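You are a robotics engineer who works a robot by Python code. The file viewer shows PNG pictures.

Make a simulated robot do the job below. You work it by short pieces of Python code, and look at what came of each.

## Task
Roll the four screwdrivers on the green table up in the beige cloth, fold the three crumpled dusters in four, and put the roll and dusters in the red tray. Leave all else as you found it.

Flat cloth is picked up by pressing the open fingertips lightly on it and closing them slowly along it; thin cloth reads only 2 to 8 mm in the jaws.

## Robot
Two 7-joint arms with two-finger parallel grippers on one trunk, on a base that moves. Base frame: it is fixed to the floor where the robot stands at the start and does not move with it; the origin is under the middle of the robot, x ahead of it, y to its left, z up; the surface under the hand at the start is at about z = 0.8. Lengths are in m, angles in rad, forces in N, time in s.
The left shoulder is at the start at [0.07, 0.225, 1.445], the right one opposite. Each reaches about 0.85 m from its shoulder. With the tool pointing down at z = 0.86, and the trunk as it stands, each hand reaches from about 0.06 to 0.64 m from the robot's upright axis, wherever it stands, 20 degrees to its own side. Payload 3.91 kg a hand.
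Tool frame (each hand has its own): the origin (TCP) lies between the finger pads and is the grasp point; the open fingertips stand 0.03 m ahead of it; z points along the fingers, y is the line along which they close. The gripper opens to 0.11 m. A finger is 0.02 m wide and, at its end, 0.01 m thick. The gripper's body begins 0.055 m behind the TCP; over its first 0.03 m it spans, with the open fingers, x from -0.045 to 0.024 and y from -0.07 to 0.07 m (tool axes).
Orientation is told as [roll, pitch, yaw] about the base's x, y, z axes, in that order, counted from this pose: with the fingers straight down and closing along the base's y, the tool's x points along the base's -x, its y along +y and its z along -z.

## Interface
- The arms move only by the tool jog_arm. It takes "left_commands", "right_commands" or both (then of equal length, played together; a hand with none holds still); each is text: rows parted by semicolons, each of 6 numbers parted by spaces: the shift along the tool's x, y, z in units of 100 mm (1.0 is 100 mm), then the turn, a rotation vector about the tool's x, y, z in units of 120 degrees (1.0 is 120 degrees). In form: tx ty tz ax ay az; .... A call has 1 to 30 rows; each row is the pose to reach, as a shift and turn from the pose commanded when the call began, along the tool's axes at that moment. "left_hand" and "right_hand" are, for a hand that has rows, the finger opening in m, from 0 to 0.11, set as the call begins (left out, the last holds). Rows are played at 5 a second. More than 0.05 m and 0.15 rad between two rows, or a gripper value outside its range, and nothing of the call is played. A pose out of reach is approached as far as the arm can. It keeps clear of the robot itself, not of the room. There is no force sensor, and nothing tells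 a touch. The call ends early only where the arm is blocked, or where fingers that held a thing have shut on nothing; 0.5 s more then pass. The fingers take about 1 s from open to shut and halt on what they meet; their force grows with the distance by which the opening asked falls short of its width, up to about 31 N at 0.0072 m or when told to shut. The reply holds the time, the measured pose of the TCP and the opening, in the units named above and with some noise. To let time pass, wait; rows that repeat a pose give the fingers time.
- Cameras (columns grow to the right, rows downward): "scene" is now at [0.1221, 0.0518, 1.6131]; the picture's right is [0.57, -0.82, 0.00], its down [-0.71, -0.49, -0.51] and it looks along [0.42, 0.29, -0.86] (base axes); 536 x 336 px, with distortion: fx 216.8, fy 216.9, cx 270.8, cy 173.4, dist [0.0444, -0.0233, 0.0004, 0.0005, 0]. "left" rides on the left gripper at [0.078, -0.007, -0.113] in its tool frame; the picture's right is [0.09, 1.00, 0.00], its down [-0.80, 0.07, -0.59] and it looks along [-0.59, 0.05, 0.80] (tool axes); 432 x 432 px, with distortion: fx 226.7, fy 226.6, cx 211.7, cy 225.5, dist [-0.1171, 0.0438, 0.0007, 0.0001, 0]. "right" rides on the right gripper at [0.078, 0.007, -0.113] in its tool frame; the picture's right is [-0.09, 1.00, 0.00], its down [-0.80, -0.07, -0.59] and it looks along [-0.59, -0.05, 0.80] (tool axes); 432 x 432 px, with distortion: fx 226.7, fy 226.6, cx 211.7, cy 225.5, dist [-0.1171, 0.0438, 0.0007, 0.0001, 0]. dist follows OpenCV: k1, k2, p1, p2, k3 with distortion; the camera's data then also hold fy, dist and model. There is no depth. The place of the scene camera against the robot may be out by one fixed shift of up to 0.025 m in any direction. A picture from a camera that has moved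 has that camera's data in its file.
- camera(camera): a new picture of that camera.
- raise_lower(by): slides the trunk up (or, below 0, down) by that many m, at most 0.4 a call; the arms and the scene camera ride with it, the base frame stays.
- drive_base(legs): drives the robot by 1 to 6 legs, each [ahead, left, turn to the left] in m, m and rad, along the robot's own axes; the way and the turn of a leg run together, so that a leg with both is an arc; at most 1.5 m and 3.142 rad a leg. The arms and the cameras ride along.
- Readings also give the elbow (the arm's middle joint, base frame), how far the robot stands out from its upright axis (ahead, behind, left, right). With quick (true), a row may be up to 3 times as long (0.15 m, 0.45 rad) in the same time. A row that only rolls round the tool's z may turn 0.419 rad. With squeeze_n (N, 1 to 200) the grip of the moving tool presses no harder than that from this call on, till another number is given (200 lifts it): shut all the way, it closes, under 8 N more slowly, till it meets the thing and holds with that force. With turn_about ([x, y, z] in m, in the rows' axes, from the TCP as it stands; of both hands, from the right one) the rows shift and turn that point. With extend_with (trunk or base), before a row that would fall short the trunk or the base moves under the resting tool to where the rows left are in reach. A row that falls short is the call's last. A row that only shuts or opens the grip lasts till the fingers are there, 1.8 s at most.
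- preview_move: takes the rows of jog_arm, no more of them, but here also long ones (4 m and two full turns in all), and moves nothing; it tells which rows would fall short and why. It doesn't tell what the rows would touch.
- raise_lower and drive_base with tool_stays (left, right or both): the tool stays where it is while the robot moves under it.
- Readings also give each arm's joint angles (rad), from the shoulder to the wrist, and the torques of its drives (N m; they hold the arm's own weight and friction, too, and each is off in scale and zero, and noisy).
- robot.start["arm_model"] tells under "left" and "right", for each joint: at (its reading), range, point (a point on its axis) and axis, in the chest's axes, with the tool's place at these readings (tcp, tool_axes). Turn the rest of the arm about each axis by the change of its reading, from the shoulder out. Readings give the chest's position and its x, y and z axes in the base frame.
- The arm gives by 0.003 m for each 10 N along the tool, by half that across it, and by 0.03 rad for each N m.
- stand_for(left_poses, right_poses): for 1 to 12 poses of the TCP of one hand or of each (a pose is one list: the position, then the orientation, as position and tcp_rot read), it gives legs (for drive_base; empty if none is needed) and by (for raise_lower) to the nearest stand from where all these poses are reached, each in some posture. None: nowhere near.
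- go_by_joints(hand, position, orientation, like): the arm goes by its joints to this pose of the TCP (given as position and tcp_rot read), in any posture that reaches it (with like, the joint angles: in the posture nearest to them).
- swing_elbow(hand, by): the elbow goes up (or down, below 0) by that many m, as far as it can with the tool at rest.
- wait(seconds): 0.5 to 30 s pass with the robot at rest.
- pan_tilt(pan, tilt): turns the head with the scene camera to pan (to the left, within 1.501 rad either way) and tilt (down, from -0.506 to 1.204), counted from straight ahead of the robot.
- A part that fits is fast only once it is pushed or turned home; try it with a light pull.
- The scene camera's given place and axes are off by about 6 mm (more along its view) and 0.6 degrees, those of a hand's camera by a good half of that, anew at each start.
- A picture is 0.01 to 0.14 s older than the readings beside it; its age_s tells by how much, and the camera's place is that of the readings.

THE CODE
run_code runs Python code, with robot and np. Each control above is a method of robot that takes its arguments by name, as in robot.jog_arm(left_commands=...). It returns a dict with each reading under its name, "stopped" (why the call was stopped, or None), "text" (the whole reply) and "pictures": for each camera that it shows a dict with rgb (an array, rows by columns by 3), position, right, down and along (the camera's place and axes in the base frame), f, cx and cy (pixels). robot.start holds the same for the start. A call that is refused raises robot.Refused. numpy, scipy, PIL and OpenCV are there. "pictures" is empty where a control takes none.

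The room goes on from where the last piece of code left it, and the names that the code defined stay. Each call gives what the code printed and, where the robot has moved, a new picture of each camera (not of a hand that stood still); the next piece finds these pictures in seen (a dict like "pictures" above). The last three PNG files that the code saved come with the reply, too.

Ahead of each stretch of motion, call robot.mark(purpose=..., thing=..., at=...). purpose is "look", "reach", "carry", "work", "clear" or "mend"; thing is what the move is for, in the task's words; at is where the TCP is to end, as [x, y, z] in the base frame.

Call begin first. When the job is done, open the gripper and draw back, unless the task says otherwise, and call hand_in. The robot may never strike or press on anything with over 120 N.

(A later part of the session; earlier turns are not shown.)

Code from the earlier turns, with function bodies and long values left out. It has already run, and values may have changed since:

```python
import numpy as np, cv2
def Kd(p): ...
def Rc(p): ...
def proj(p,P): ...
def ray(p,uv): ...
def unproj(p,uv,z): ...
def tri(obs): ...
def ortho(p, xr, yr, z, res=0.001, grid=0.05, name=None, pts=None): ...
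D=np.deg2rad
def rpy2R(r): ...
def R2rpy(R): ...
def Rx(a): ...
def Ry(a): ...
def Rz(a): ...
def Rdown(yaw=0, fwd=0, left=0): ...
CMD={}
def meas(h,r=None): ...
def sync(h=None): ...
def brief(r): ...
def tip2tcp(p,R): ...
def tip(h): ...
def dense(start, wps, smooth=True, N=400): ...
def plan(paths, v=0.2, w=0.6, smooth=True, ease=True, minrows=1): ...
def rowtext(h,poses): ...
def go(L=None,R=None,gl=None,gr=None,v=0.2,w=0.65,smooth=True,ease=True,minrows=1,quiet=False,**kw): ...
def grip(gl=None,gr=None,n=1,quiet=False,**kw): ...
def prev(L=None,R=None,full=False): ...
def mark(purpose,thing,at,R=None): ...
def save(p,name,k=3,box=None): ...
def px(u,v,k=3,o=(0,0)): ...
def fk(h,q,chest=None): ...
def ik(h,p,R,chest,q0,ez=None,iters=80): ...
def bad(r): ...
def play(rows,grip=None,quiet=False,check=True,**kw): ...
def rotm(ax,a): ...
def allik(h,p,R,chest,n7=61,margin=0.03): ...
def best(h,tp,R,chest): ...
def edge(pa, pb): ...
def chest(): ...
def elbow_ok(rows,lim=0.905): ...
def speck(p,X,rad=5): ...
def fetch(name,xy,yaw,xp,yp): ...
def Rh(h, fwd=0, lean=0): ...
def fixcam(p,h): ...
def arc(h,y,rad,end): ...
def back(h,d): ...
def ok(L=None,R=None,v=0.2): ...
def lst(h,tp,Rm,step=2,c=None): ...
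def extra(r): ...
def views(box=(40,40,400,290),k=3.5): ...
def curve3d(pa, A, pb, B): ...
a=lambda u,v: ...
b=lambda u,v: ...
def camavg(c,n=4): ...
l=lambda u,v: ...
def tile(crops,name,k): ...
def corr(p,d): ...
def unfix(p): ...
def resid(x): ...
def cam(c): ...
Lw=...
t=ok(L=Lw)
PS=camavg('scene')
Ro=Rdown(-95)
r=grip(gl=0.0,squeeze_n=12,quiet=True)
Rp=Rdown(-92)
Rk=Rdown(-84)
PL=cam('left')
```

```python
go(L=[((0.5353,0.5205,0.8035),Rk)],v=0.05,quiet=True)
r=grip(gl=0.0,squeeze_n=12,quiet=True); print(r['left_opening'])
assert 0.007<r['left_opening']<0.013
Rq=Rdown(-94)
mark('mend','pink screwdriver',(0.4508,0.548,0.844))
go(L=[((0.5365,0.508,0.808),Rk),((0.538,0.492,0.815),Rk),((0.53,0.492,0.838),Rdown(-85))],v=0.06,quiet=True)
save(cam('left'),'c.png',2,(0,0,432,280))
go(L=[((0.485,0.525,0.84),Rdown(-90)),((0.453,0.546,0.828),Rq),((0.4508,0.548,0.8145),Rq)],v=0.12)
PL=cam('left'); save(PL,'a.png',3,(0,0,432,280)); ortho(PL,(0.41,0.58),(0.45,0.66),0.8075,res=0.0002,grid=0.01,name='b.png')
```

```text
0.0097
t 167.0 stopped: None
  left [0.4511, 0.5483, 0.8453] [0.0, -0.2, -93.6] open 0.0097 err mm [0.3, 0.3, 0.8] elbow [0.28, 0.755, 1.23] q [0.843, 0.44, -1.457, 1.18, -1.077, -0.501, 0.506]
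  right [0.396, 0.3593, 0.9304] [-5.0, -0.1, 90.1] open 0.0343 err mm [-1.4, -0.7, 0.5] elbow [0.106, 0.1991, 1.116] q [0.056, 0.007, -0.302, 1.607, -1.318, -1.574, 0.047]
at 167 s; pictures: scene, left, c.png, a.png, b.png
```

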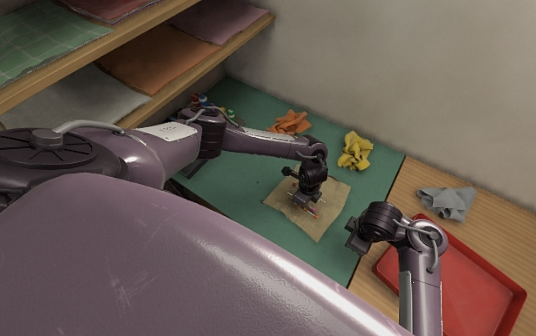

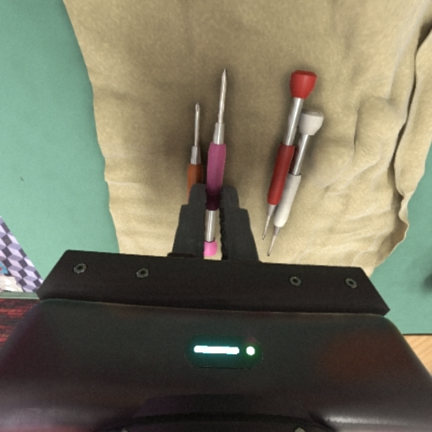

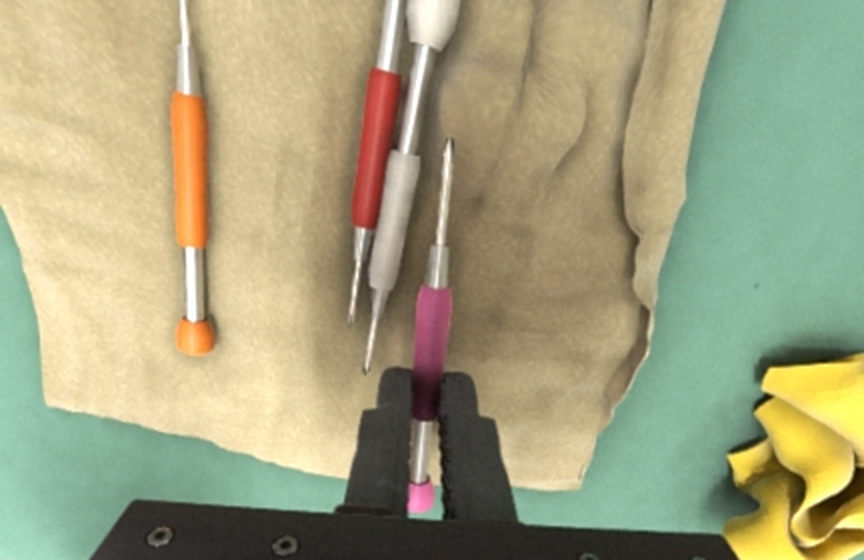

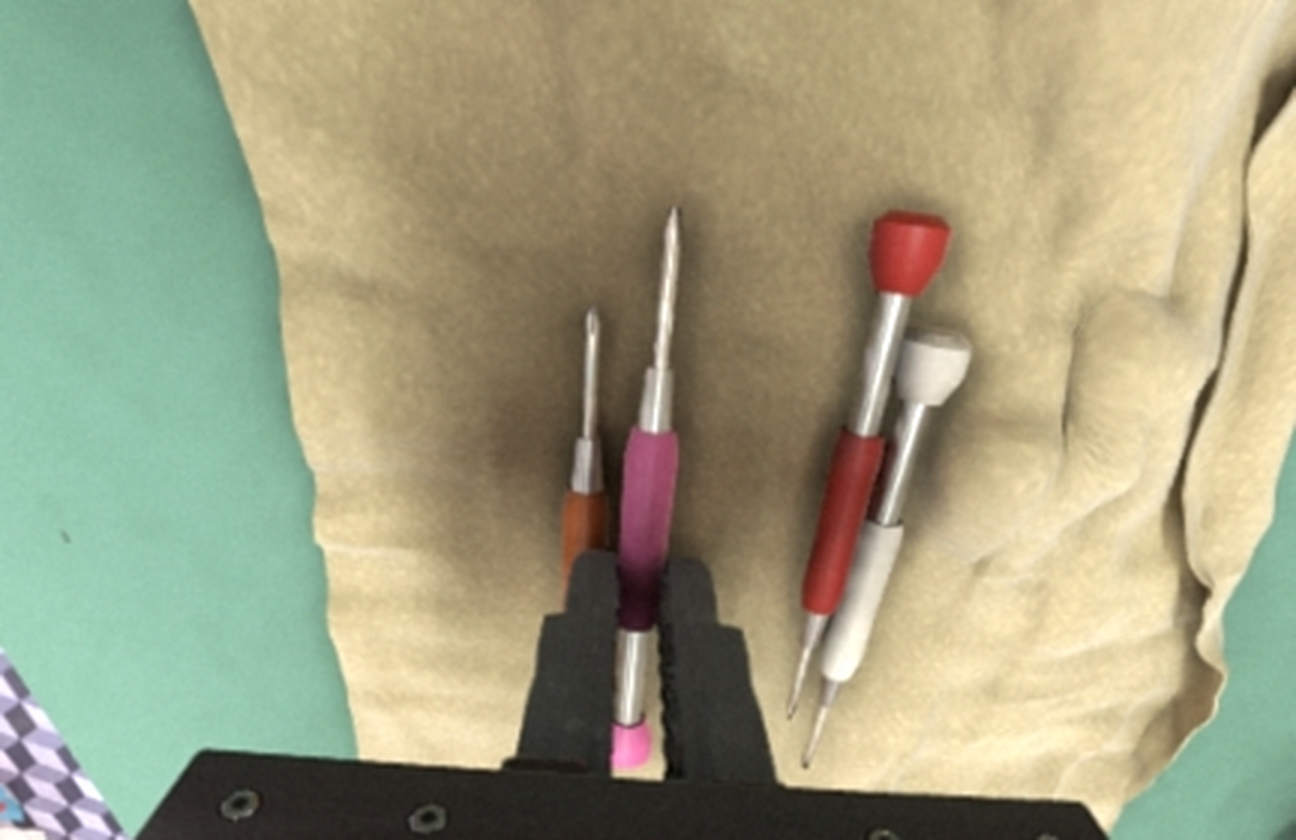

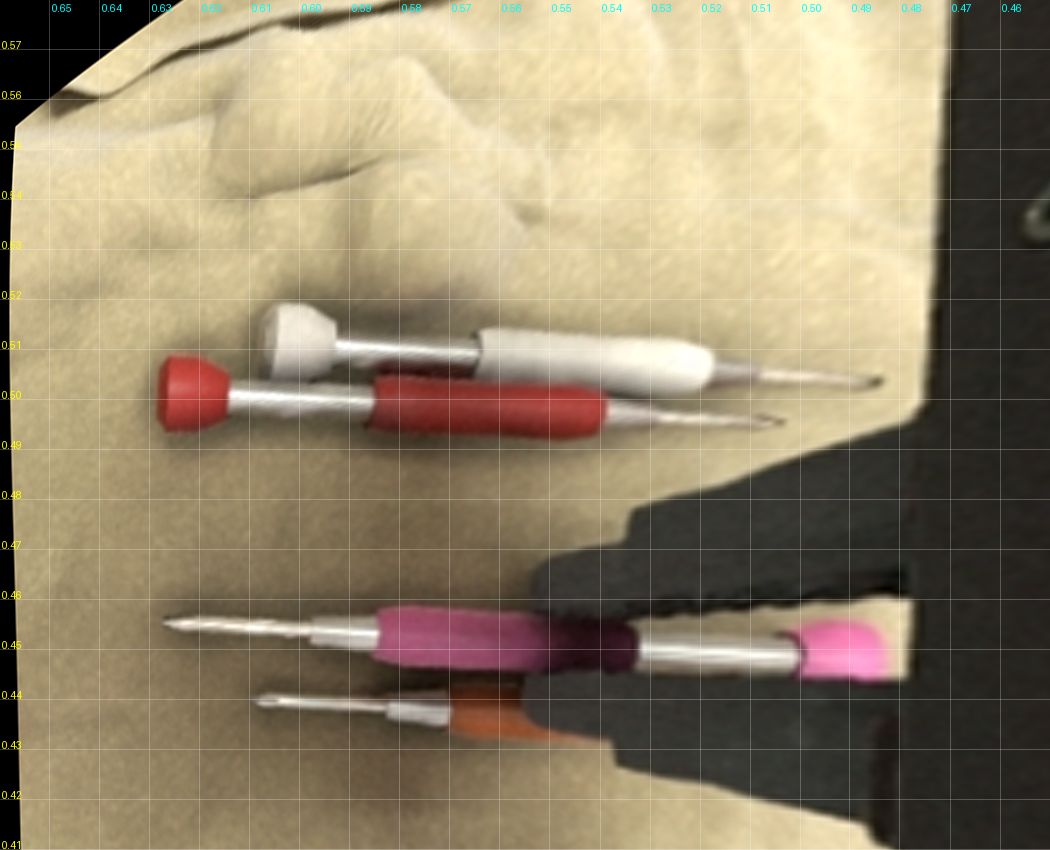

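```python
grip(gl=0.03,quiet=True)
Rq=Rdown(-93)
mark('mend','red and white screwdrivers',(0.5038,0.552,0.8335))
go(L=[((0.455,0.548,0.828),Rq),((0.499,0.552,0.829),Rq),((0.5038,0.552,0.8035),Rq)],v=0.09,quiet=True)
r=grip(gl=0.0,squeeze_n=5)
PL=cam('left'); save(PL,'a.png',3,(0,0,432,280)); ortho(PL,(0.41,0.58),(0.45,0.66),0.8075,res=0.0002,grid=0.01,name='b.png')
```

```text
t 174.6 stopped: None
  left [0.5035, 0.5519, 0.8337] [-0.1, 0.0, -92.8] open 0.0198 err mm [-0.3, -0.1, 0.2] elbow [0.3, 0.712, 1.233] q [0.895, 0.293, -1.452, 0.853, -1.047, -0.407, 0.361]
  right [0.396, 0.3592, 0.9305] [-5.0, -0.1, 90.1] open 0.0343 err mm [-1.4, -0.8, 0.6] elbow [0.106, 0.1991, 1.116] q [0.056, 0.007, -0.302, 1.609, -1.318, -1.574, 0.049]
at 175 s; pictures: scene, left, a.png, b.png
```

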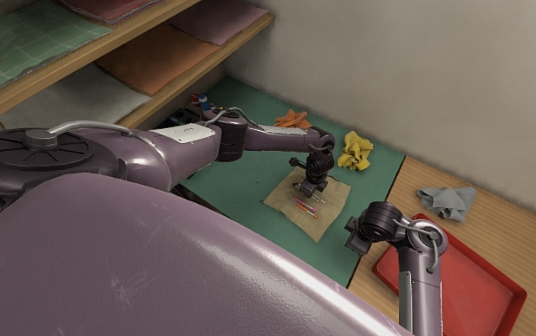

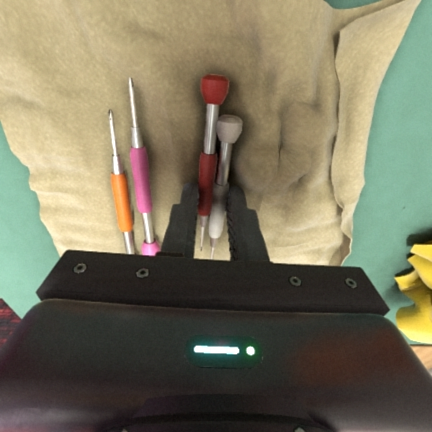

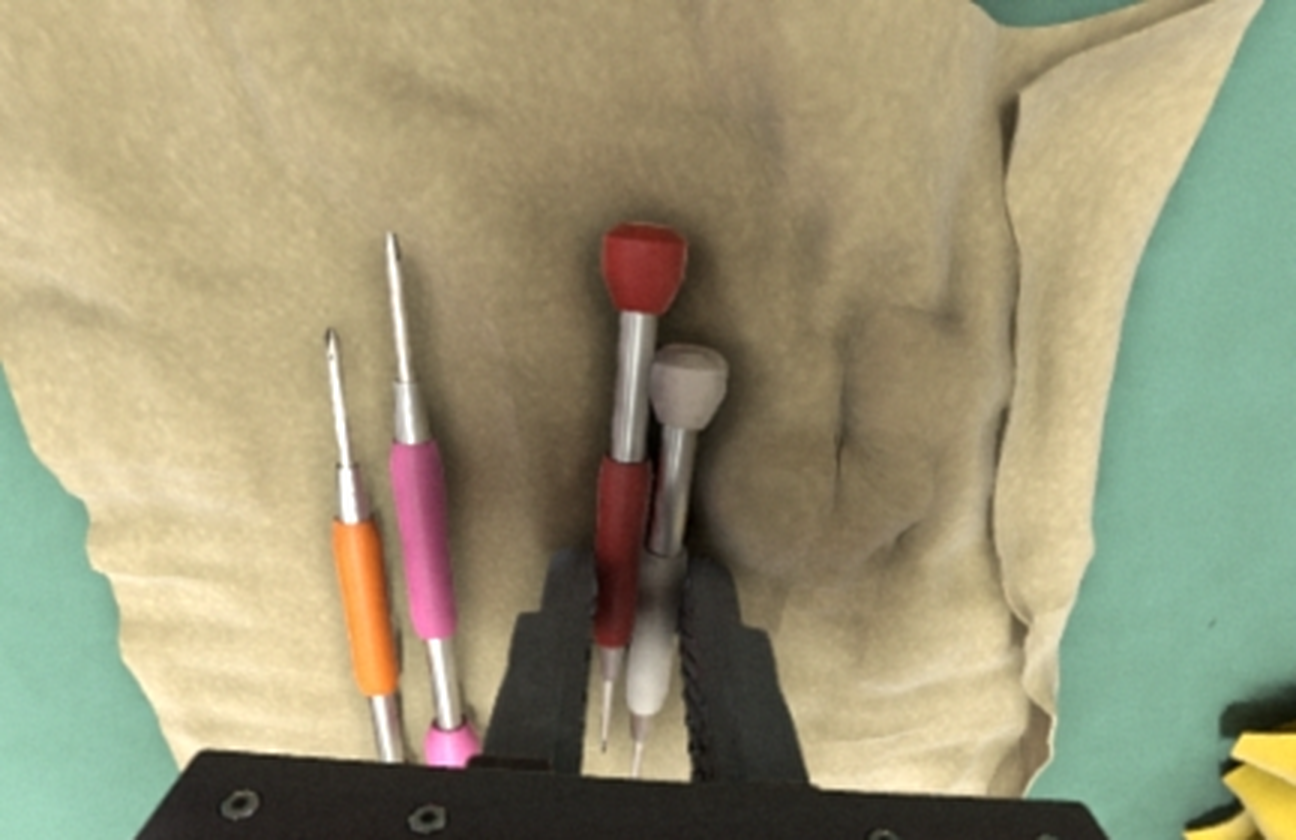

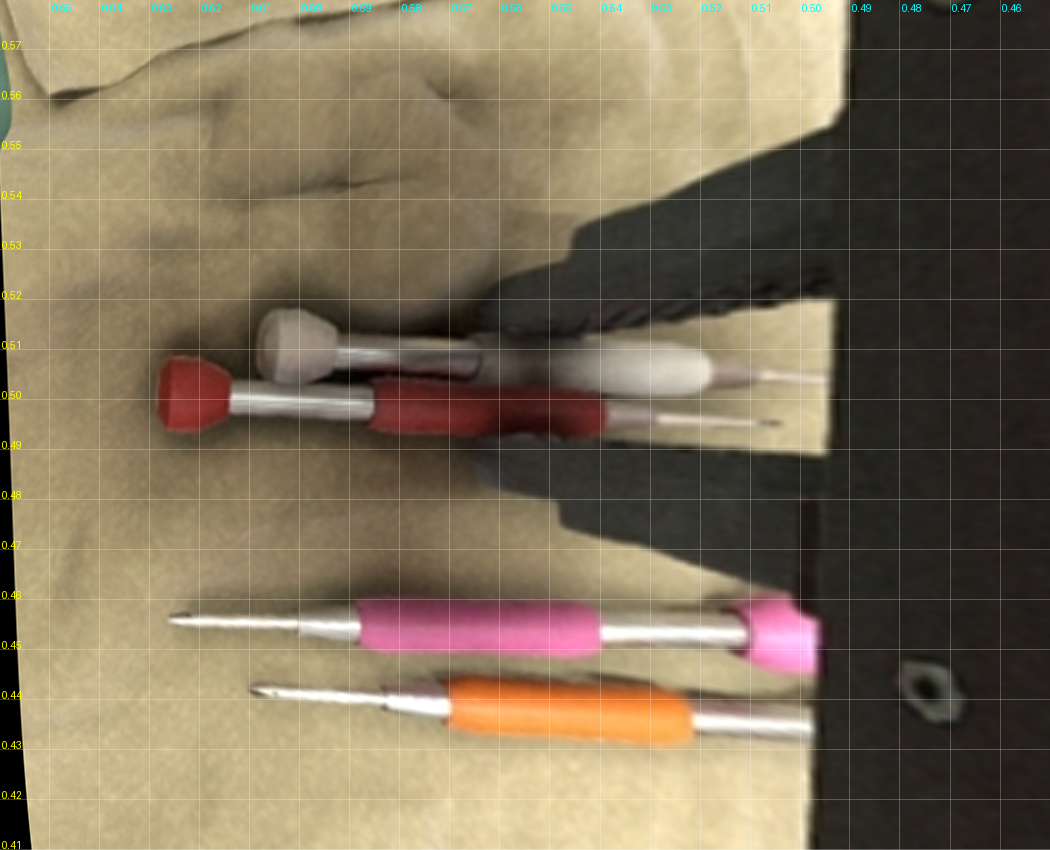

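```python
Rq=Rdown(-91.5)
mark('mend','red and white screwdrivers',(0.471,0.55,0.8435))
go(L=[((0.501,0.552,0.817),Rdown(-93)),((0.476,0.55,0.819),Rq),((0.471,0.55,0.8135),Rq)],v=0.06,quiet=True)
grip(gl=0.034,squeeze_n=15,quiet=True)
YC=0.552
def Rn(h,f=0,ln=0,yaw=-3): return Rz(yaw)@Rh(h,f,ln)
Lw=[((0.465,0.556,0.84),Rn('left',0)),((0.382,YC+0.075,0.845),Rn('left',2))]
Rw=[((0.39,0.40,0.885),Rn('right',4)),((0.375,YC-0.075,0.845),Rn('right',2))]
t=ok(Lw,Rw); print(t); assert t=='OK'
mark('reach','near edge of the beige cloth',(0.382,YC+0.075,0.875))
go(L=Lw,R=Rw,v=0.15)
PL=cam('left');PR=cam('right')
ortho(PL,(0.32,0.52),(0.50,0.72),0.804,res=0.00025,grid=0.01,name='a.png')
ortho(PR,(0.32,0.52),(0.39,0.61),0.804,res=0.00025,grid=0.01,name='b.png')
```

```text
OK
t 178.9 stopped: None
  left [0.3805, 0.6273, 0.8754] [1.9, 0.2, -92.8] open 0.0338 err mm [-0.5, 0.2, 0.4] elbow [0.223, 0.851, 1.258] q [0.761, 0.82, -1.449, 1.635, -1.038, -0.572, 0.571]
  right [0.3727, 0.4772, 0.8754] [-2.1, 0.3, 86.8] open 0.0343 err mm [-1.3, 0.1, 0.4] elbow [0.161, 0.212, 1.129] q [0.26, -0.012, -0.792, 1.279, -0.878, -1.382, 0.134]
at 179 s; pictures: scene, right, left, a.png, b.png
```

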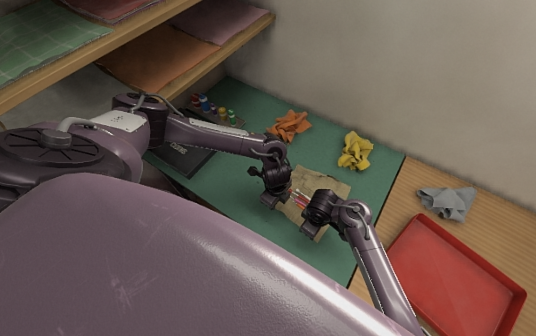

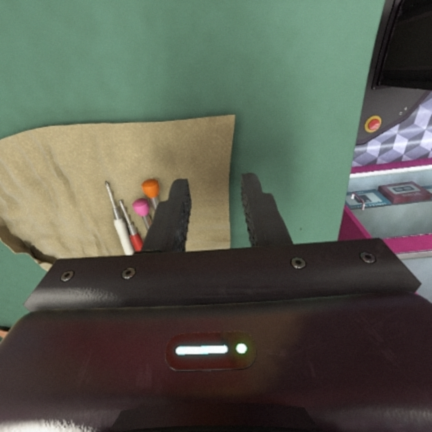

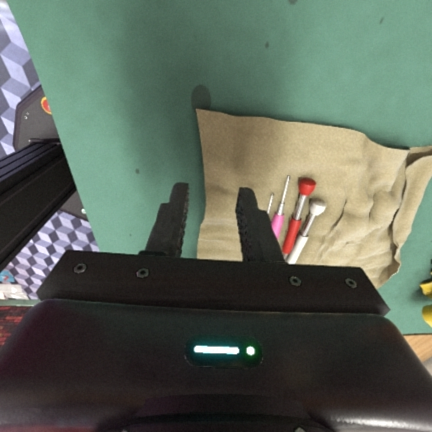

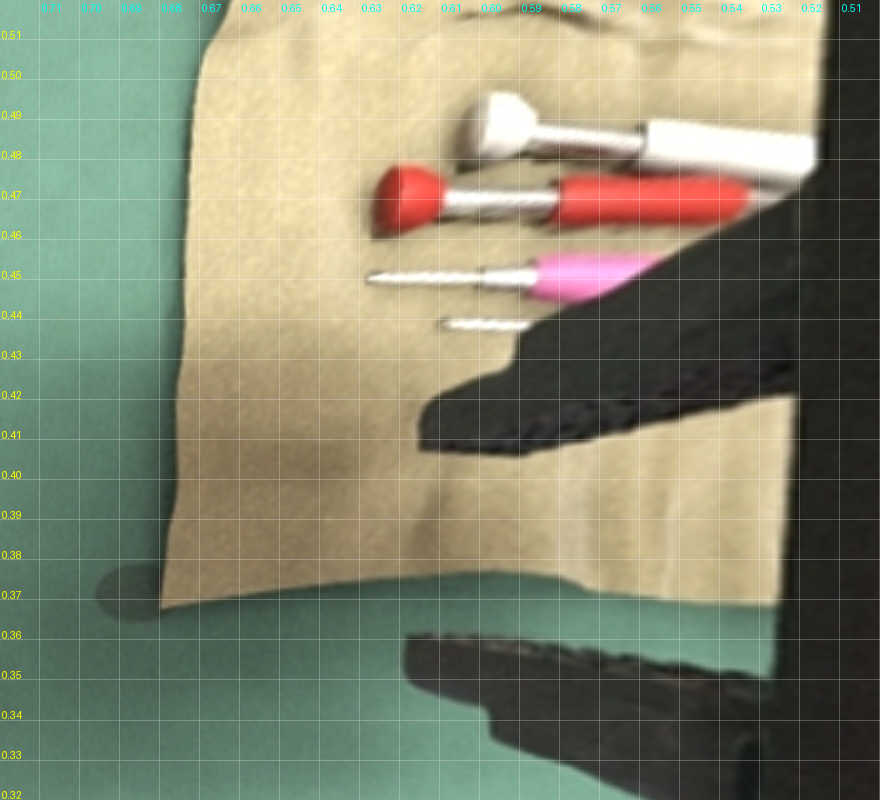

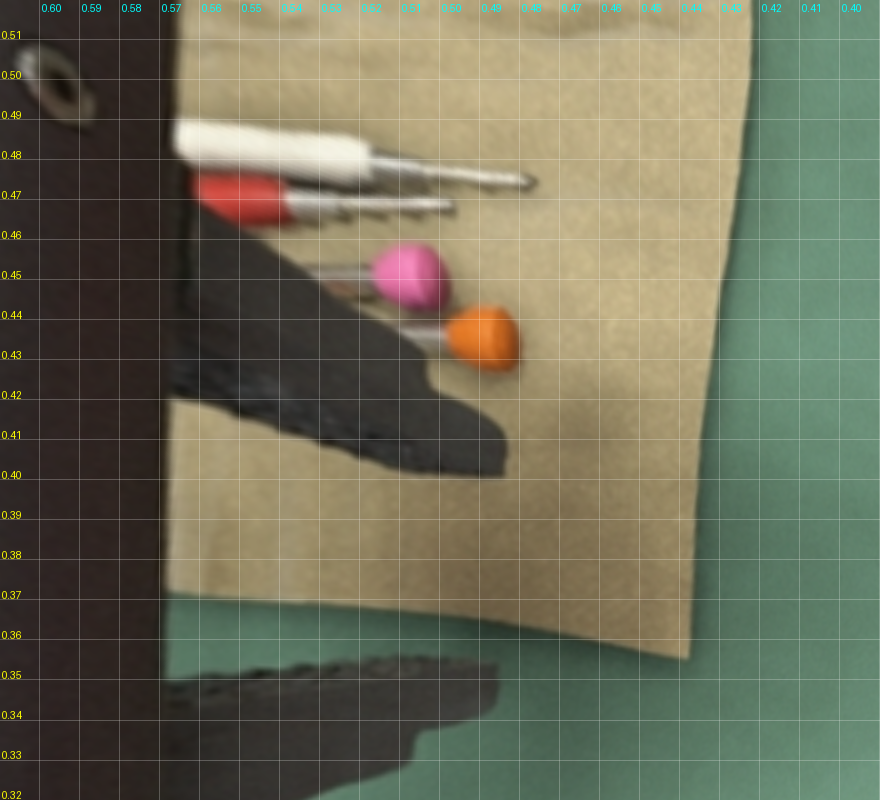

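```python
mark('reach','near edge of the beige cloth',(0.378,0.627,0.829))
go(L=[((0.378,0.627,0.815),Rn('left',2)),((0.378,0.627,0.7986),Rn('left',2))],R=[((0.3685,0.477,0.815),Rn('right',2)),((0.3685,0.477,0.7986),Rn('right',2))],gl=0.03,gr=0.03,v=0.07)
mark('work','pinch the near edge of the beige cloth',CMD['left'][0])
r=grip(gl=0.0,gr=0.0,squeeze_n=7)
PL,PR=views((60,60,380,280),3.5)
```

```text
t 180.2 stopped: None
  left [0.3768, 0.6273, 0.8308] [1.9, 0.2, -92.8] open 0.0294 err mm [-0.2, 0.2, 2.2] elbow [0.221, 0.837, 1.24] q [0.707, 0.761, -1.485, 1.499, -0.906, -0.562, 0.463]
  right [0.3666, 0.477, 0.8313] [-2.0, 0.4, 86.8] open 0.0299 err mm [-0.9, -0.1, 2.7] elbow [0.176, 0.206, 1.133] q [0.319, 0.016, -0.939, 1.147, -0.737, -1.225, 0.108]
t 182.4 stopped: None
  left [0.3774, 0.6265, 0.8311] [2.4, -0.2, -93.1] open 0.0064 err mm [0.4, -0.6, 2.5] elbow [0.22, 0.838, 1.241] q [0.705, 0.766, -1.485, 1.506, -0.892, -0.562, 0.452]
  right [0.367, 0.4774, 0.8314] [-2.4, -0.2, 86.9] open 0.0074 err mm [-0.5, 0.3, 2.8] elbow [0.175, 0.204, 1.133] q [0.318, 0.024, -0.944, 1.157, -0.731, -1.213, 0.108]
at 182 s; pictures: scene, right, left, a.png, b.png
```

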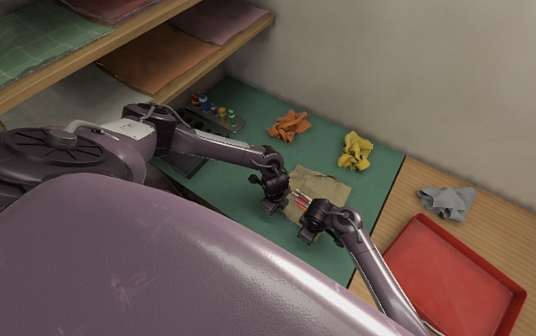

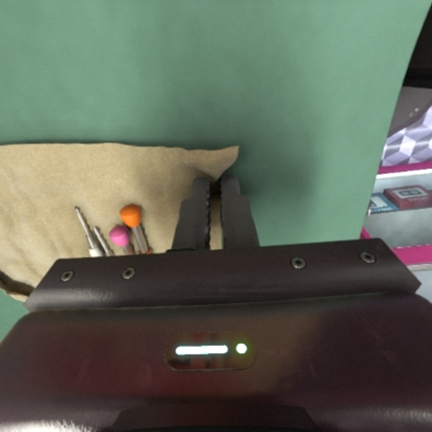

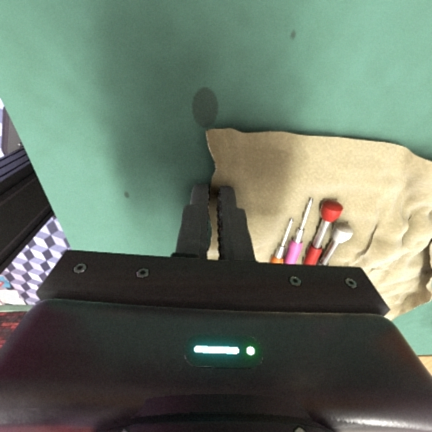

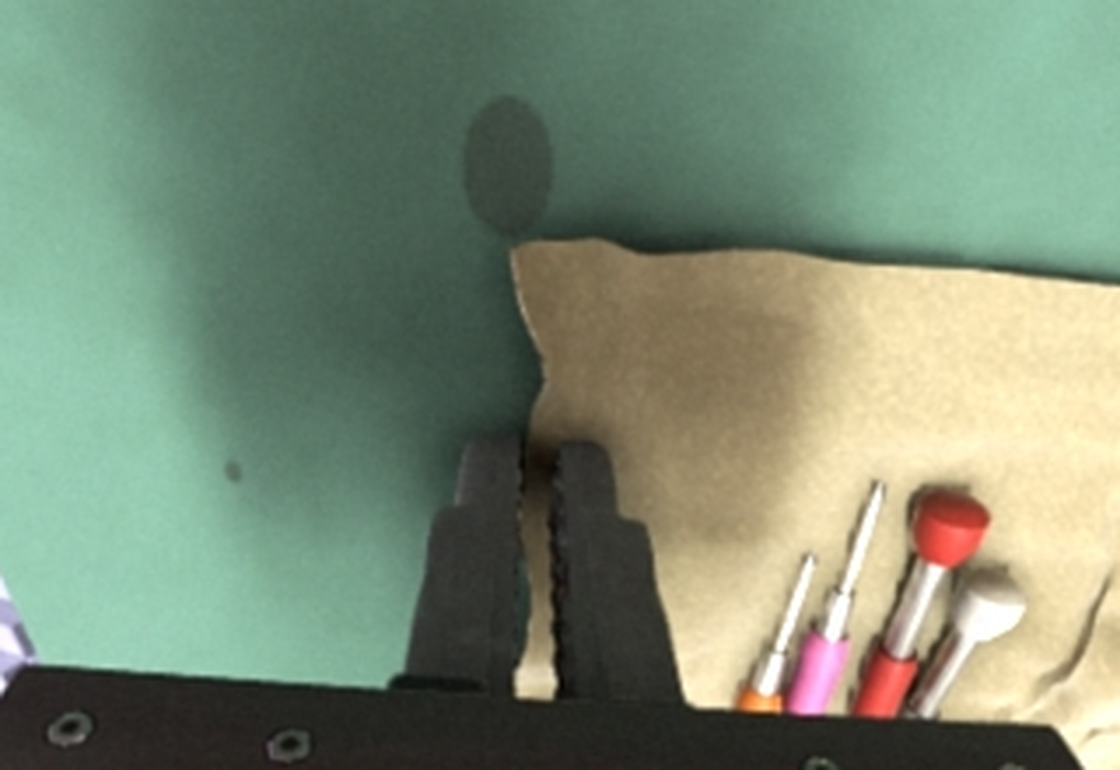

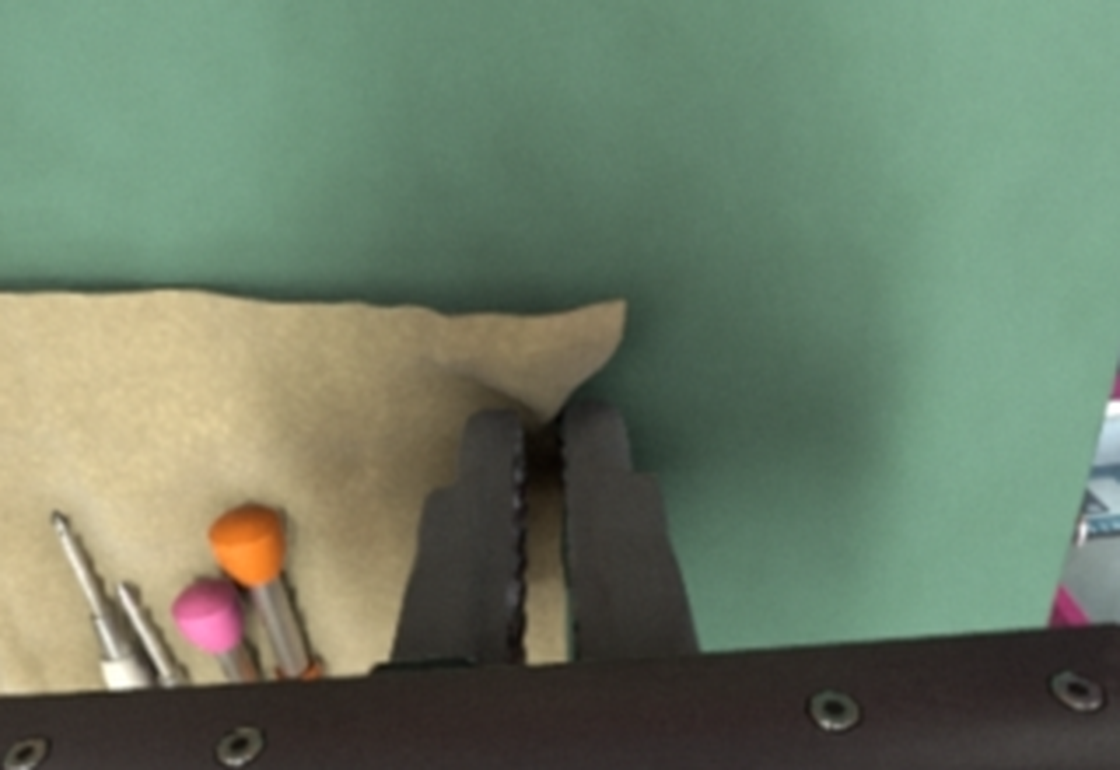

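```python
r=grip(gl=0.0,gr=0.0,squeeze_n=15,quiet=True); print(r['left_opening'],r['right_opening'])
assert r['left_opening']>0.0008 and r['right_opening']>0.0008
mark('work','beige cloth',(0.318,0.587,0.84))
go(L=[((0.368,0.622,0.807),Rn('left',2)),((0.318,0.587,0.809),Rn('left',4,0,-1))],R=[((0.36,0.472,0.807),Rn('right',2)),((0.315,0.437,0.809),Rn('right',4,0,-1))],v=0.08)
PL=cam('left');PR=cam('right')
ortho(PL,(0.28,0.48),(0.46,0.68),0.806,res=0.00025,grid=0.01,name='a.png')
ortho(PR,(0.28,0.48),(0.35,0.57),0.806,res=0.00025,grid=0.01,name='b.png')
PS=camavg('scene'); ortho(PS,(0.26,0.62),(0.34,0.70),0.802,res=0.0004,grid=0.02,name='c.png')
```

```text
0.0023 0.0044
t 185.2 stopped: None
  left [0.3163, 0.5865, 0.84] [3.7, 0.0, -91.2] open 0.0016 err mm [0.4, -0.5, 1.1] elbow [0.206, 0.842, 1.233] q [0.642, 0.78, -1.536, 1.707, -0.859, -0.731, 0.607]
  right [0.3122, 0.4369, 0.8393] [-3.6, 0.1, 88.8] open 0.0016 err mm [-0.7, -0.1, 0.4] elbow [0.135, 0.148, 1.124] q [0.182, 0.209, -0.981, 1.454, -0.764, -1.264, 0.173]
at 185 s; pictures: scene, right, left, a.png, b.png, c.png
```

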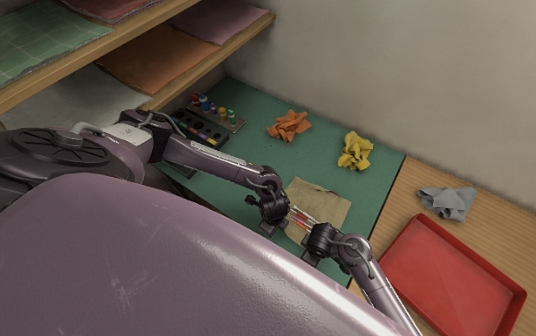

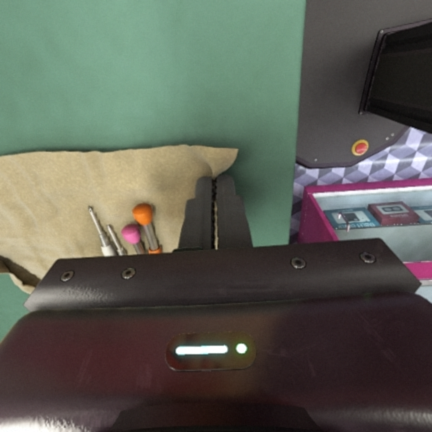

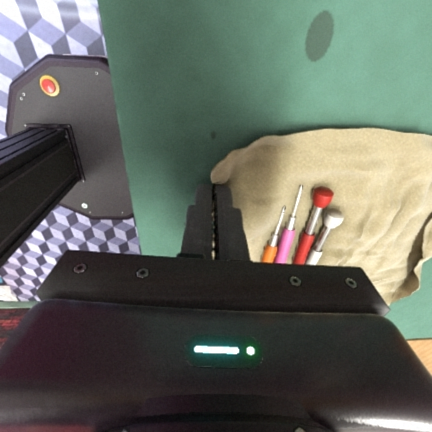

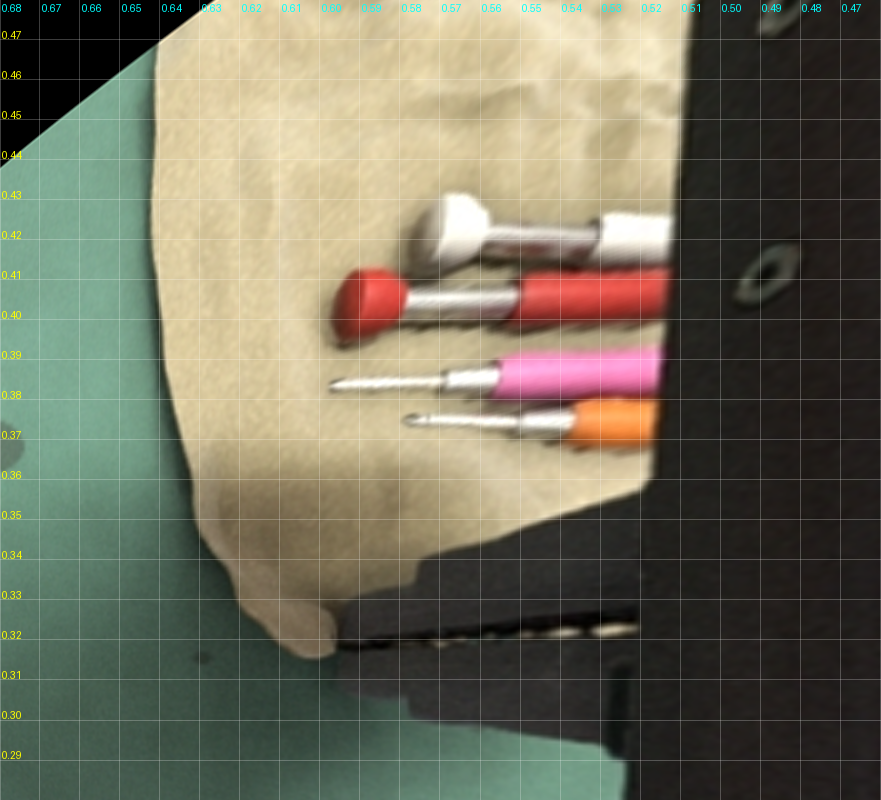

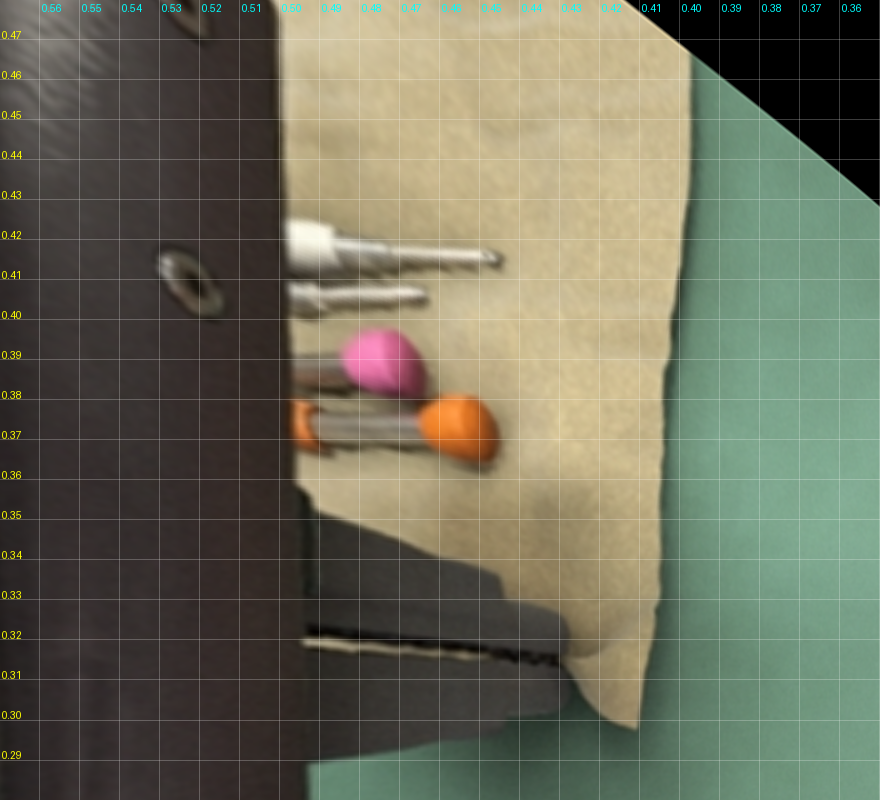

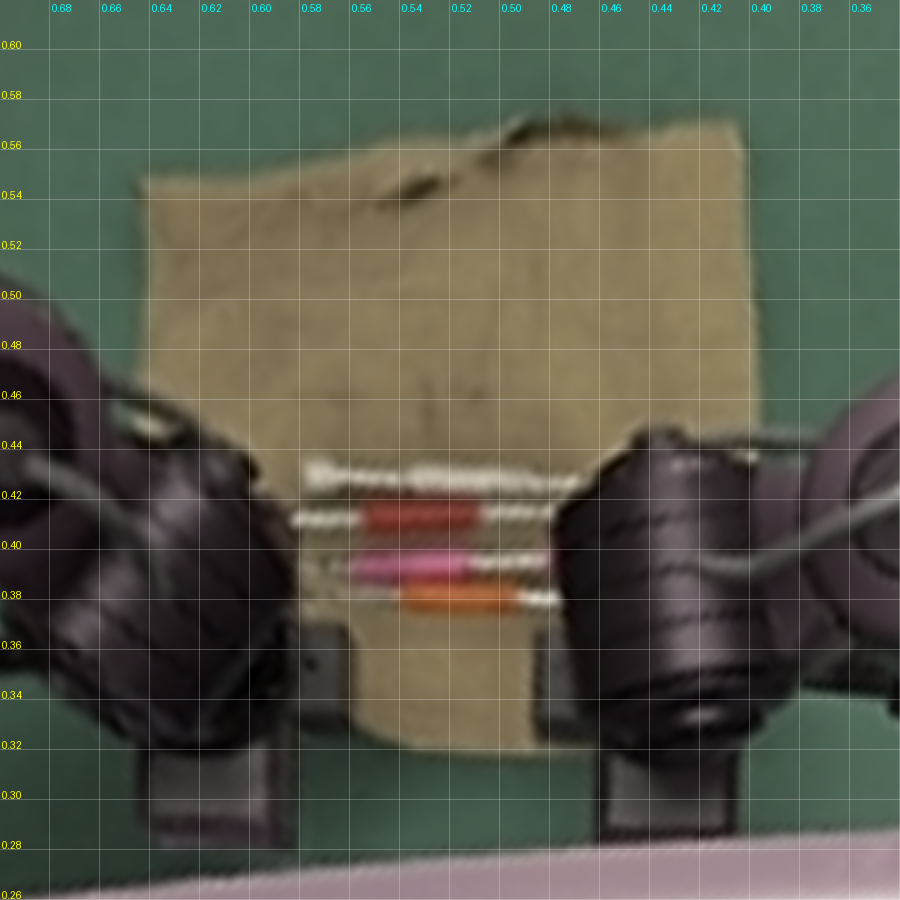

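```python
def arc2(h,y0,y1,cx,rad,end,fe):
    w=[]
    for k,(a,f,s) in enumerate(((155,2,1.0),(120,-2,0.97),(85,fe*0.5,0.9),(50,fe*0.8,0.85))):
        w.append(((cx+rad*s*np.cos(D(a)),y0+(y1-y0)*min(1,(k+1)/3),0.805+rad*s*np.sin(D(a))),Rn(h,f,0,0)))
    return w+[((end[0],y1,end[1]),Rn(h,fe,0,0))]
for fe in (-20,-12,-5):
    Lw=arc2('left',0.587,0.595,0.375,0.057,(0.421,0.8235),fe); Rw=arc2('right',0.437,0.445,0.375,0.059,(0.421,0.8225),fe)
    t=ok(Lw,Rw); print(fe,t)
    if t=='OK': break
assert t=='OK'
mark('work','roll the beige cloth over the screwdrivers',Lw[-1][0],Lw[-1][1])
go(L=Lw,R=Rw,v=0.09)
PL,PR=views((40,20,400,280),3.3)
save(camavg('scene'),'c.png',8,(240,140,390,280))
```

```text
-20 [6] right hand would fall short: row 6 (row 6: the arm would meet the robot's body; short by 0.009 m and 0.017 rad; the last pose is in reach with the tru
-12 OK
t 188.0 stopped: None
  left [0.4273, 0.5948, 0.8542] [-12.0, 0.0, -90.1] open 0.0016 err mm [0.1, -0.2, 1.4] elbow [0.281, 0.764, 1.236] q [0.859, 0.471, -1.407, 1.096, -1.285, -0.36, 0.532]
  right [0.4269, 0.4446, 0.8518] [11.9, 0.1, 89.8] open 0.0016 err mm [-0.3, -0.4, -0.0] elbow [0.231, 0.249, 1.166] q [0.515, -0.148, -0.536, 0.742, -1.08, -1.293, 0.0]
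at 188 s; pictures: scene, right, left, a.png, b.png, c.png
```

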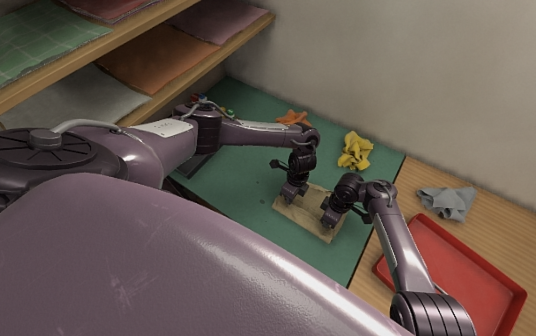

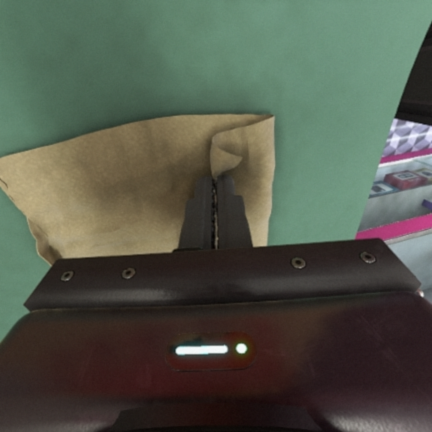

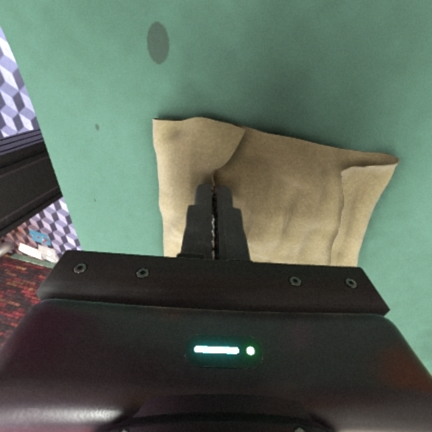

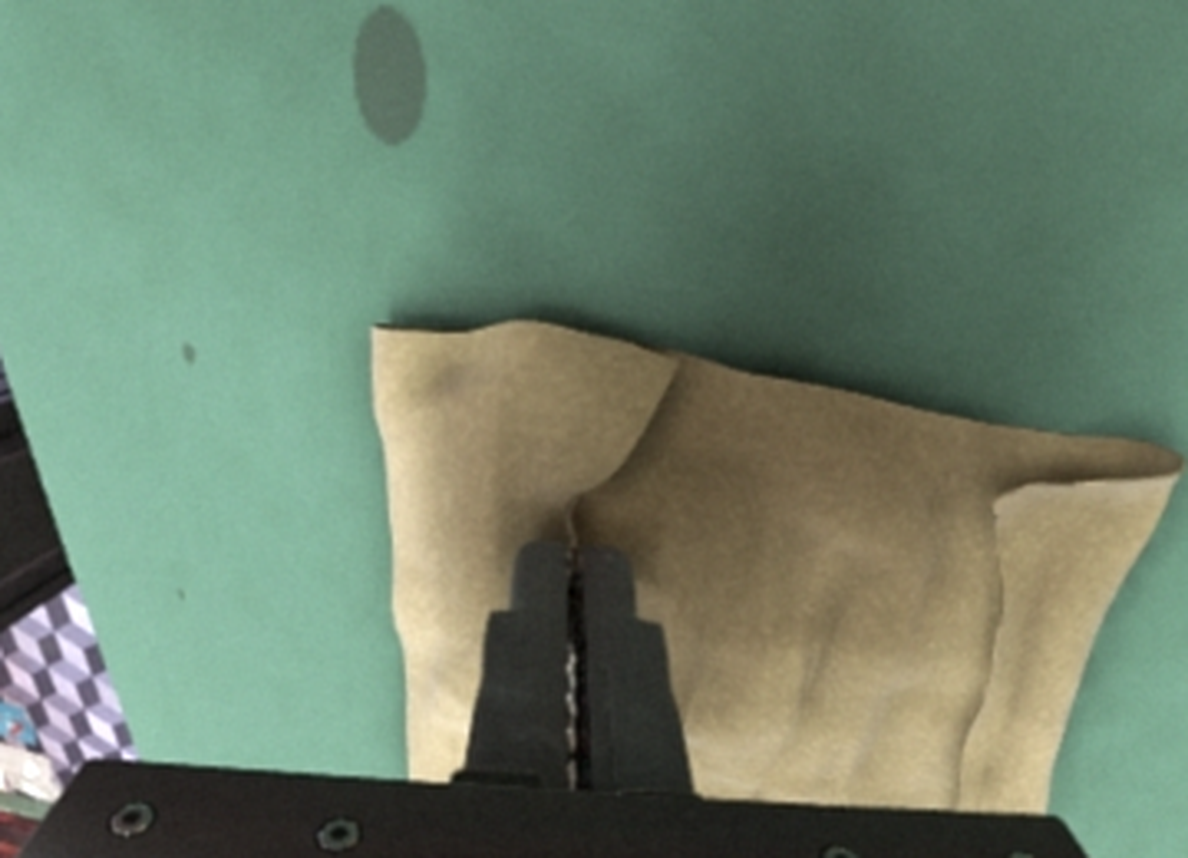

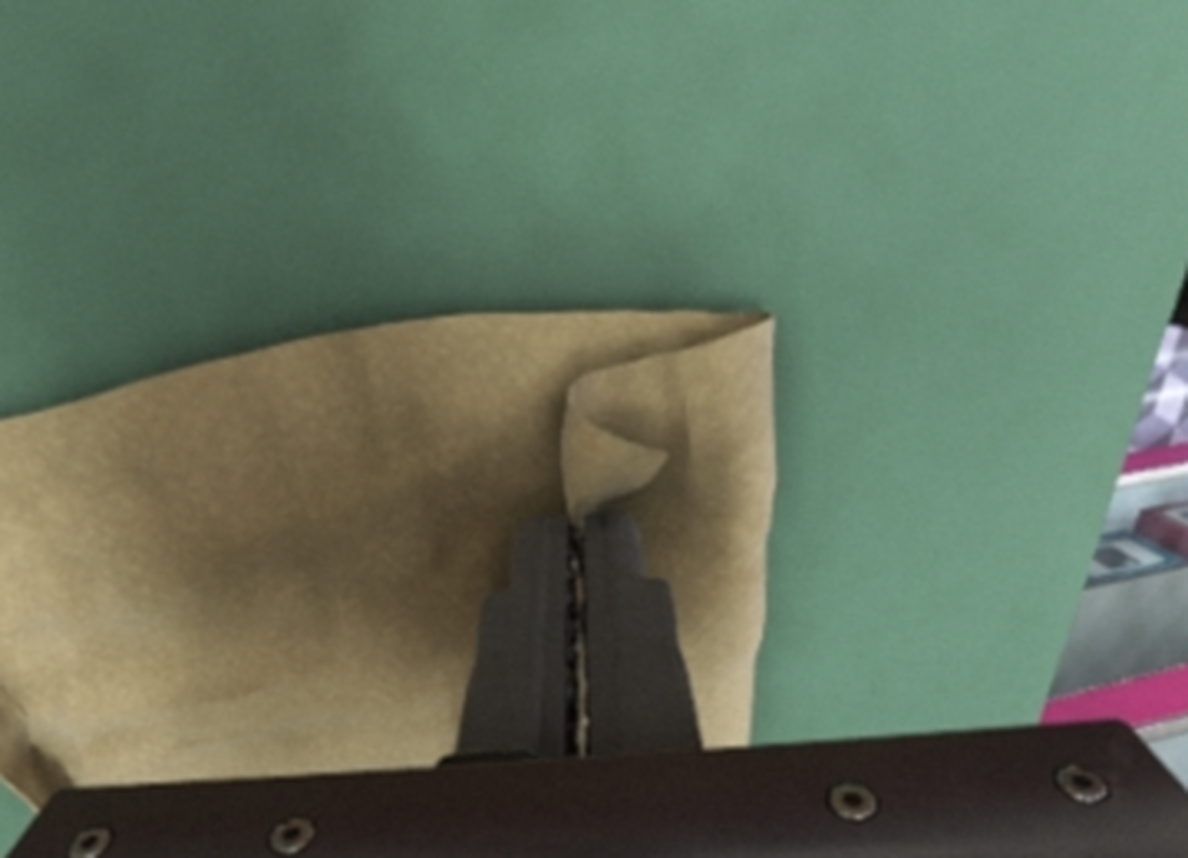

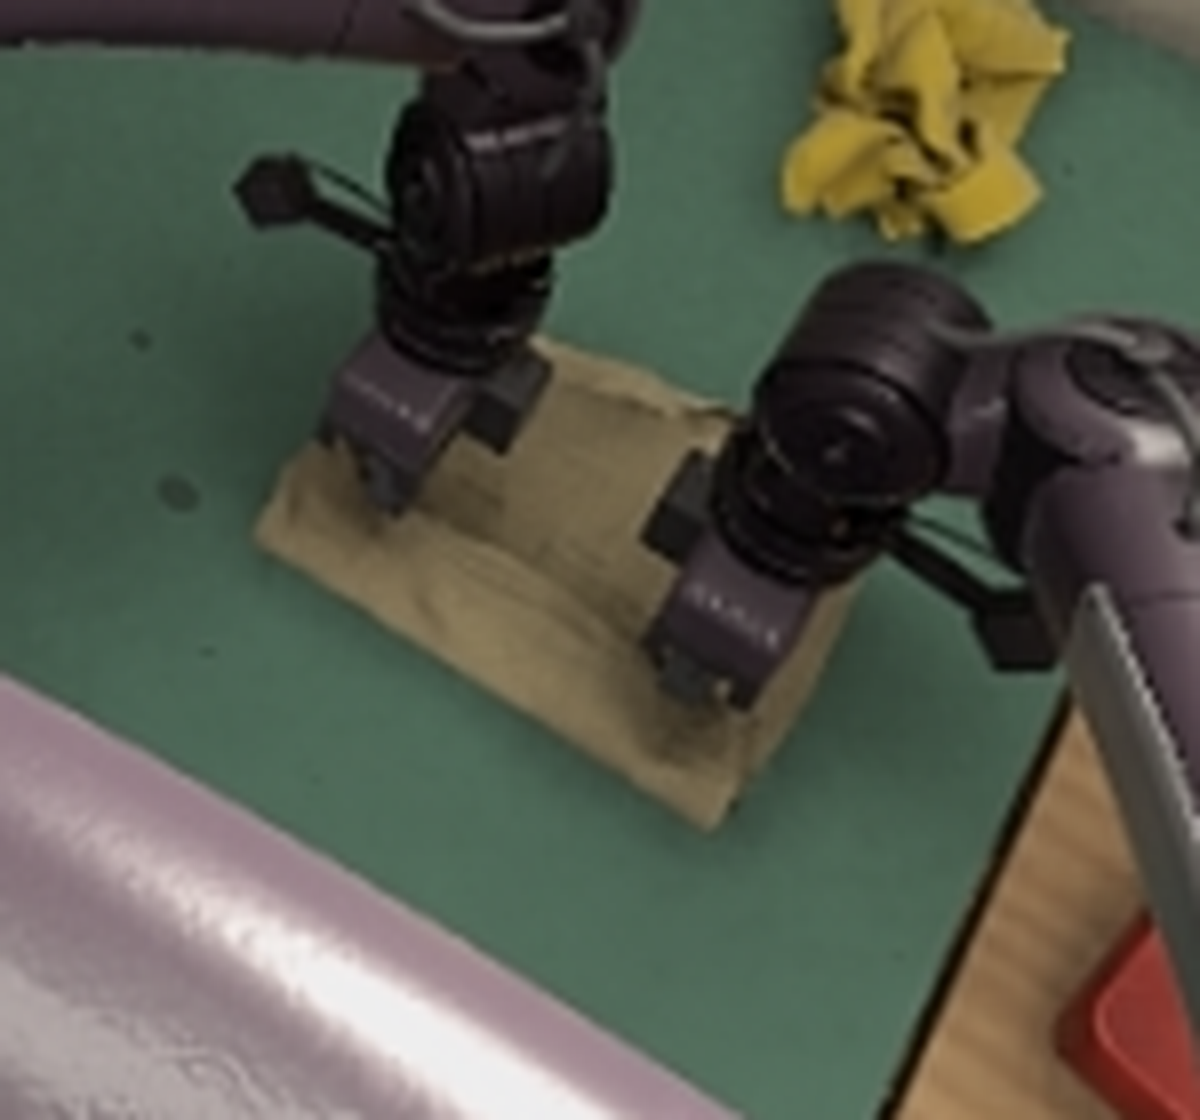

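```python
print(tip('left'),tip('right'),chest())
l,r=views((0,0,432,432),2)
s=cam('scene'); save(s,'c.png',2)
```

```text
[0.421  0.595  0.8235] [0.421  0.445  0.8225] [0.0057 0.4207 1.4139]
at 188 s; pictures: a.png, b.png, c.png
```

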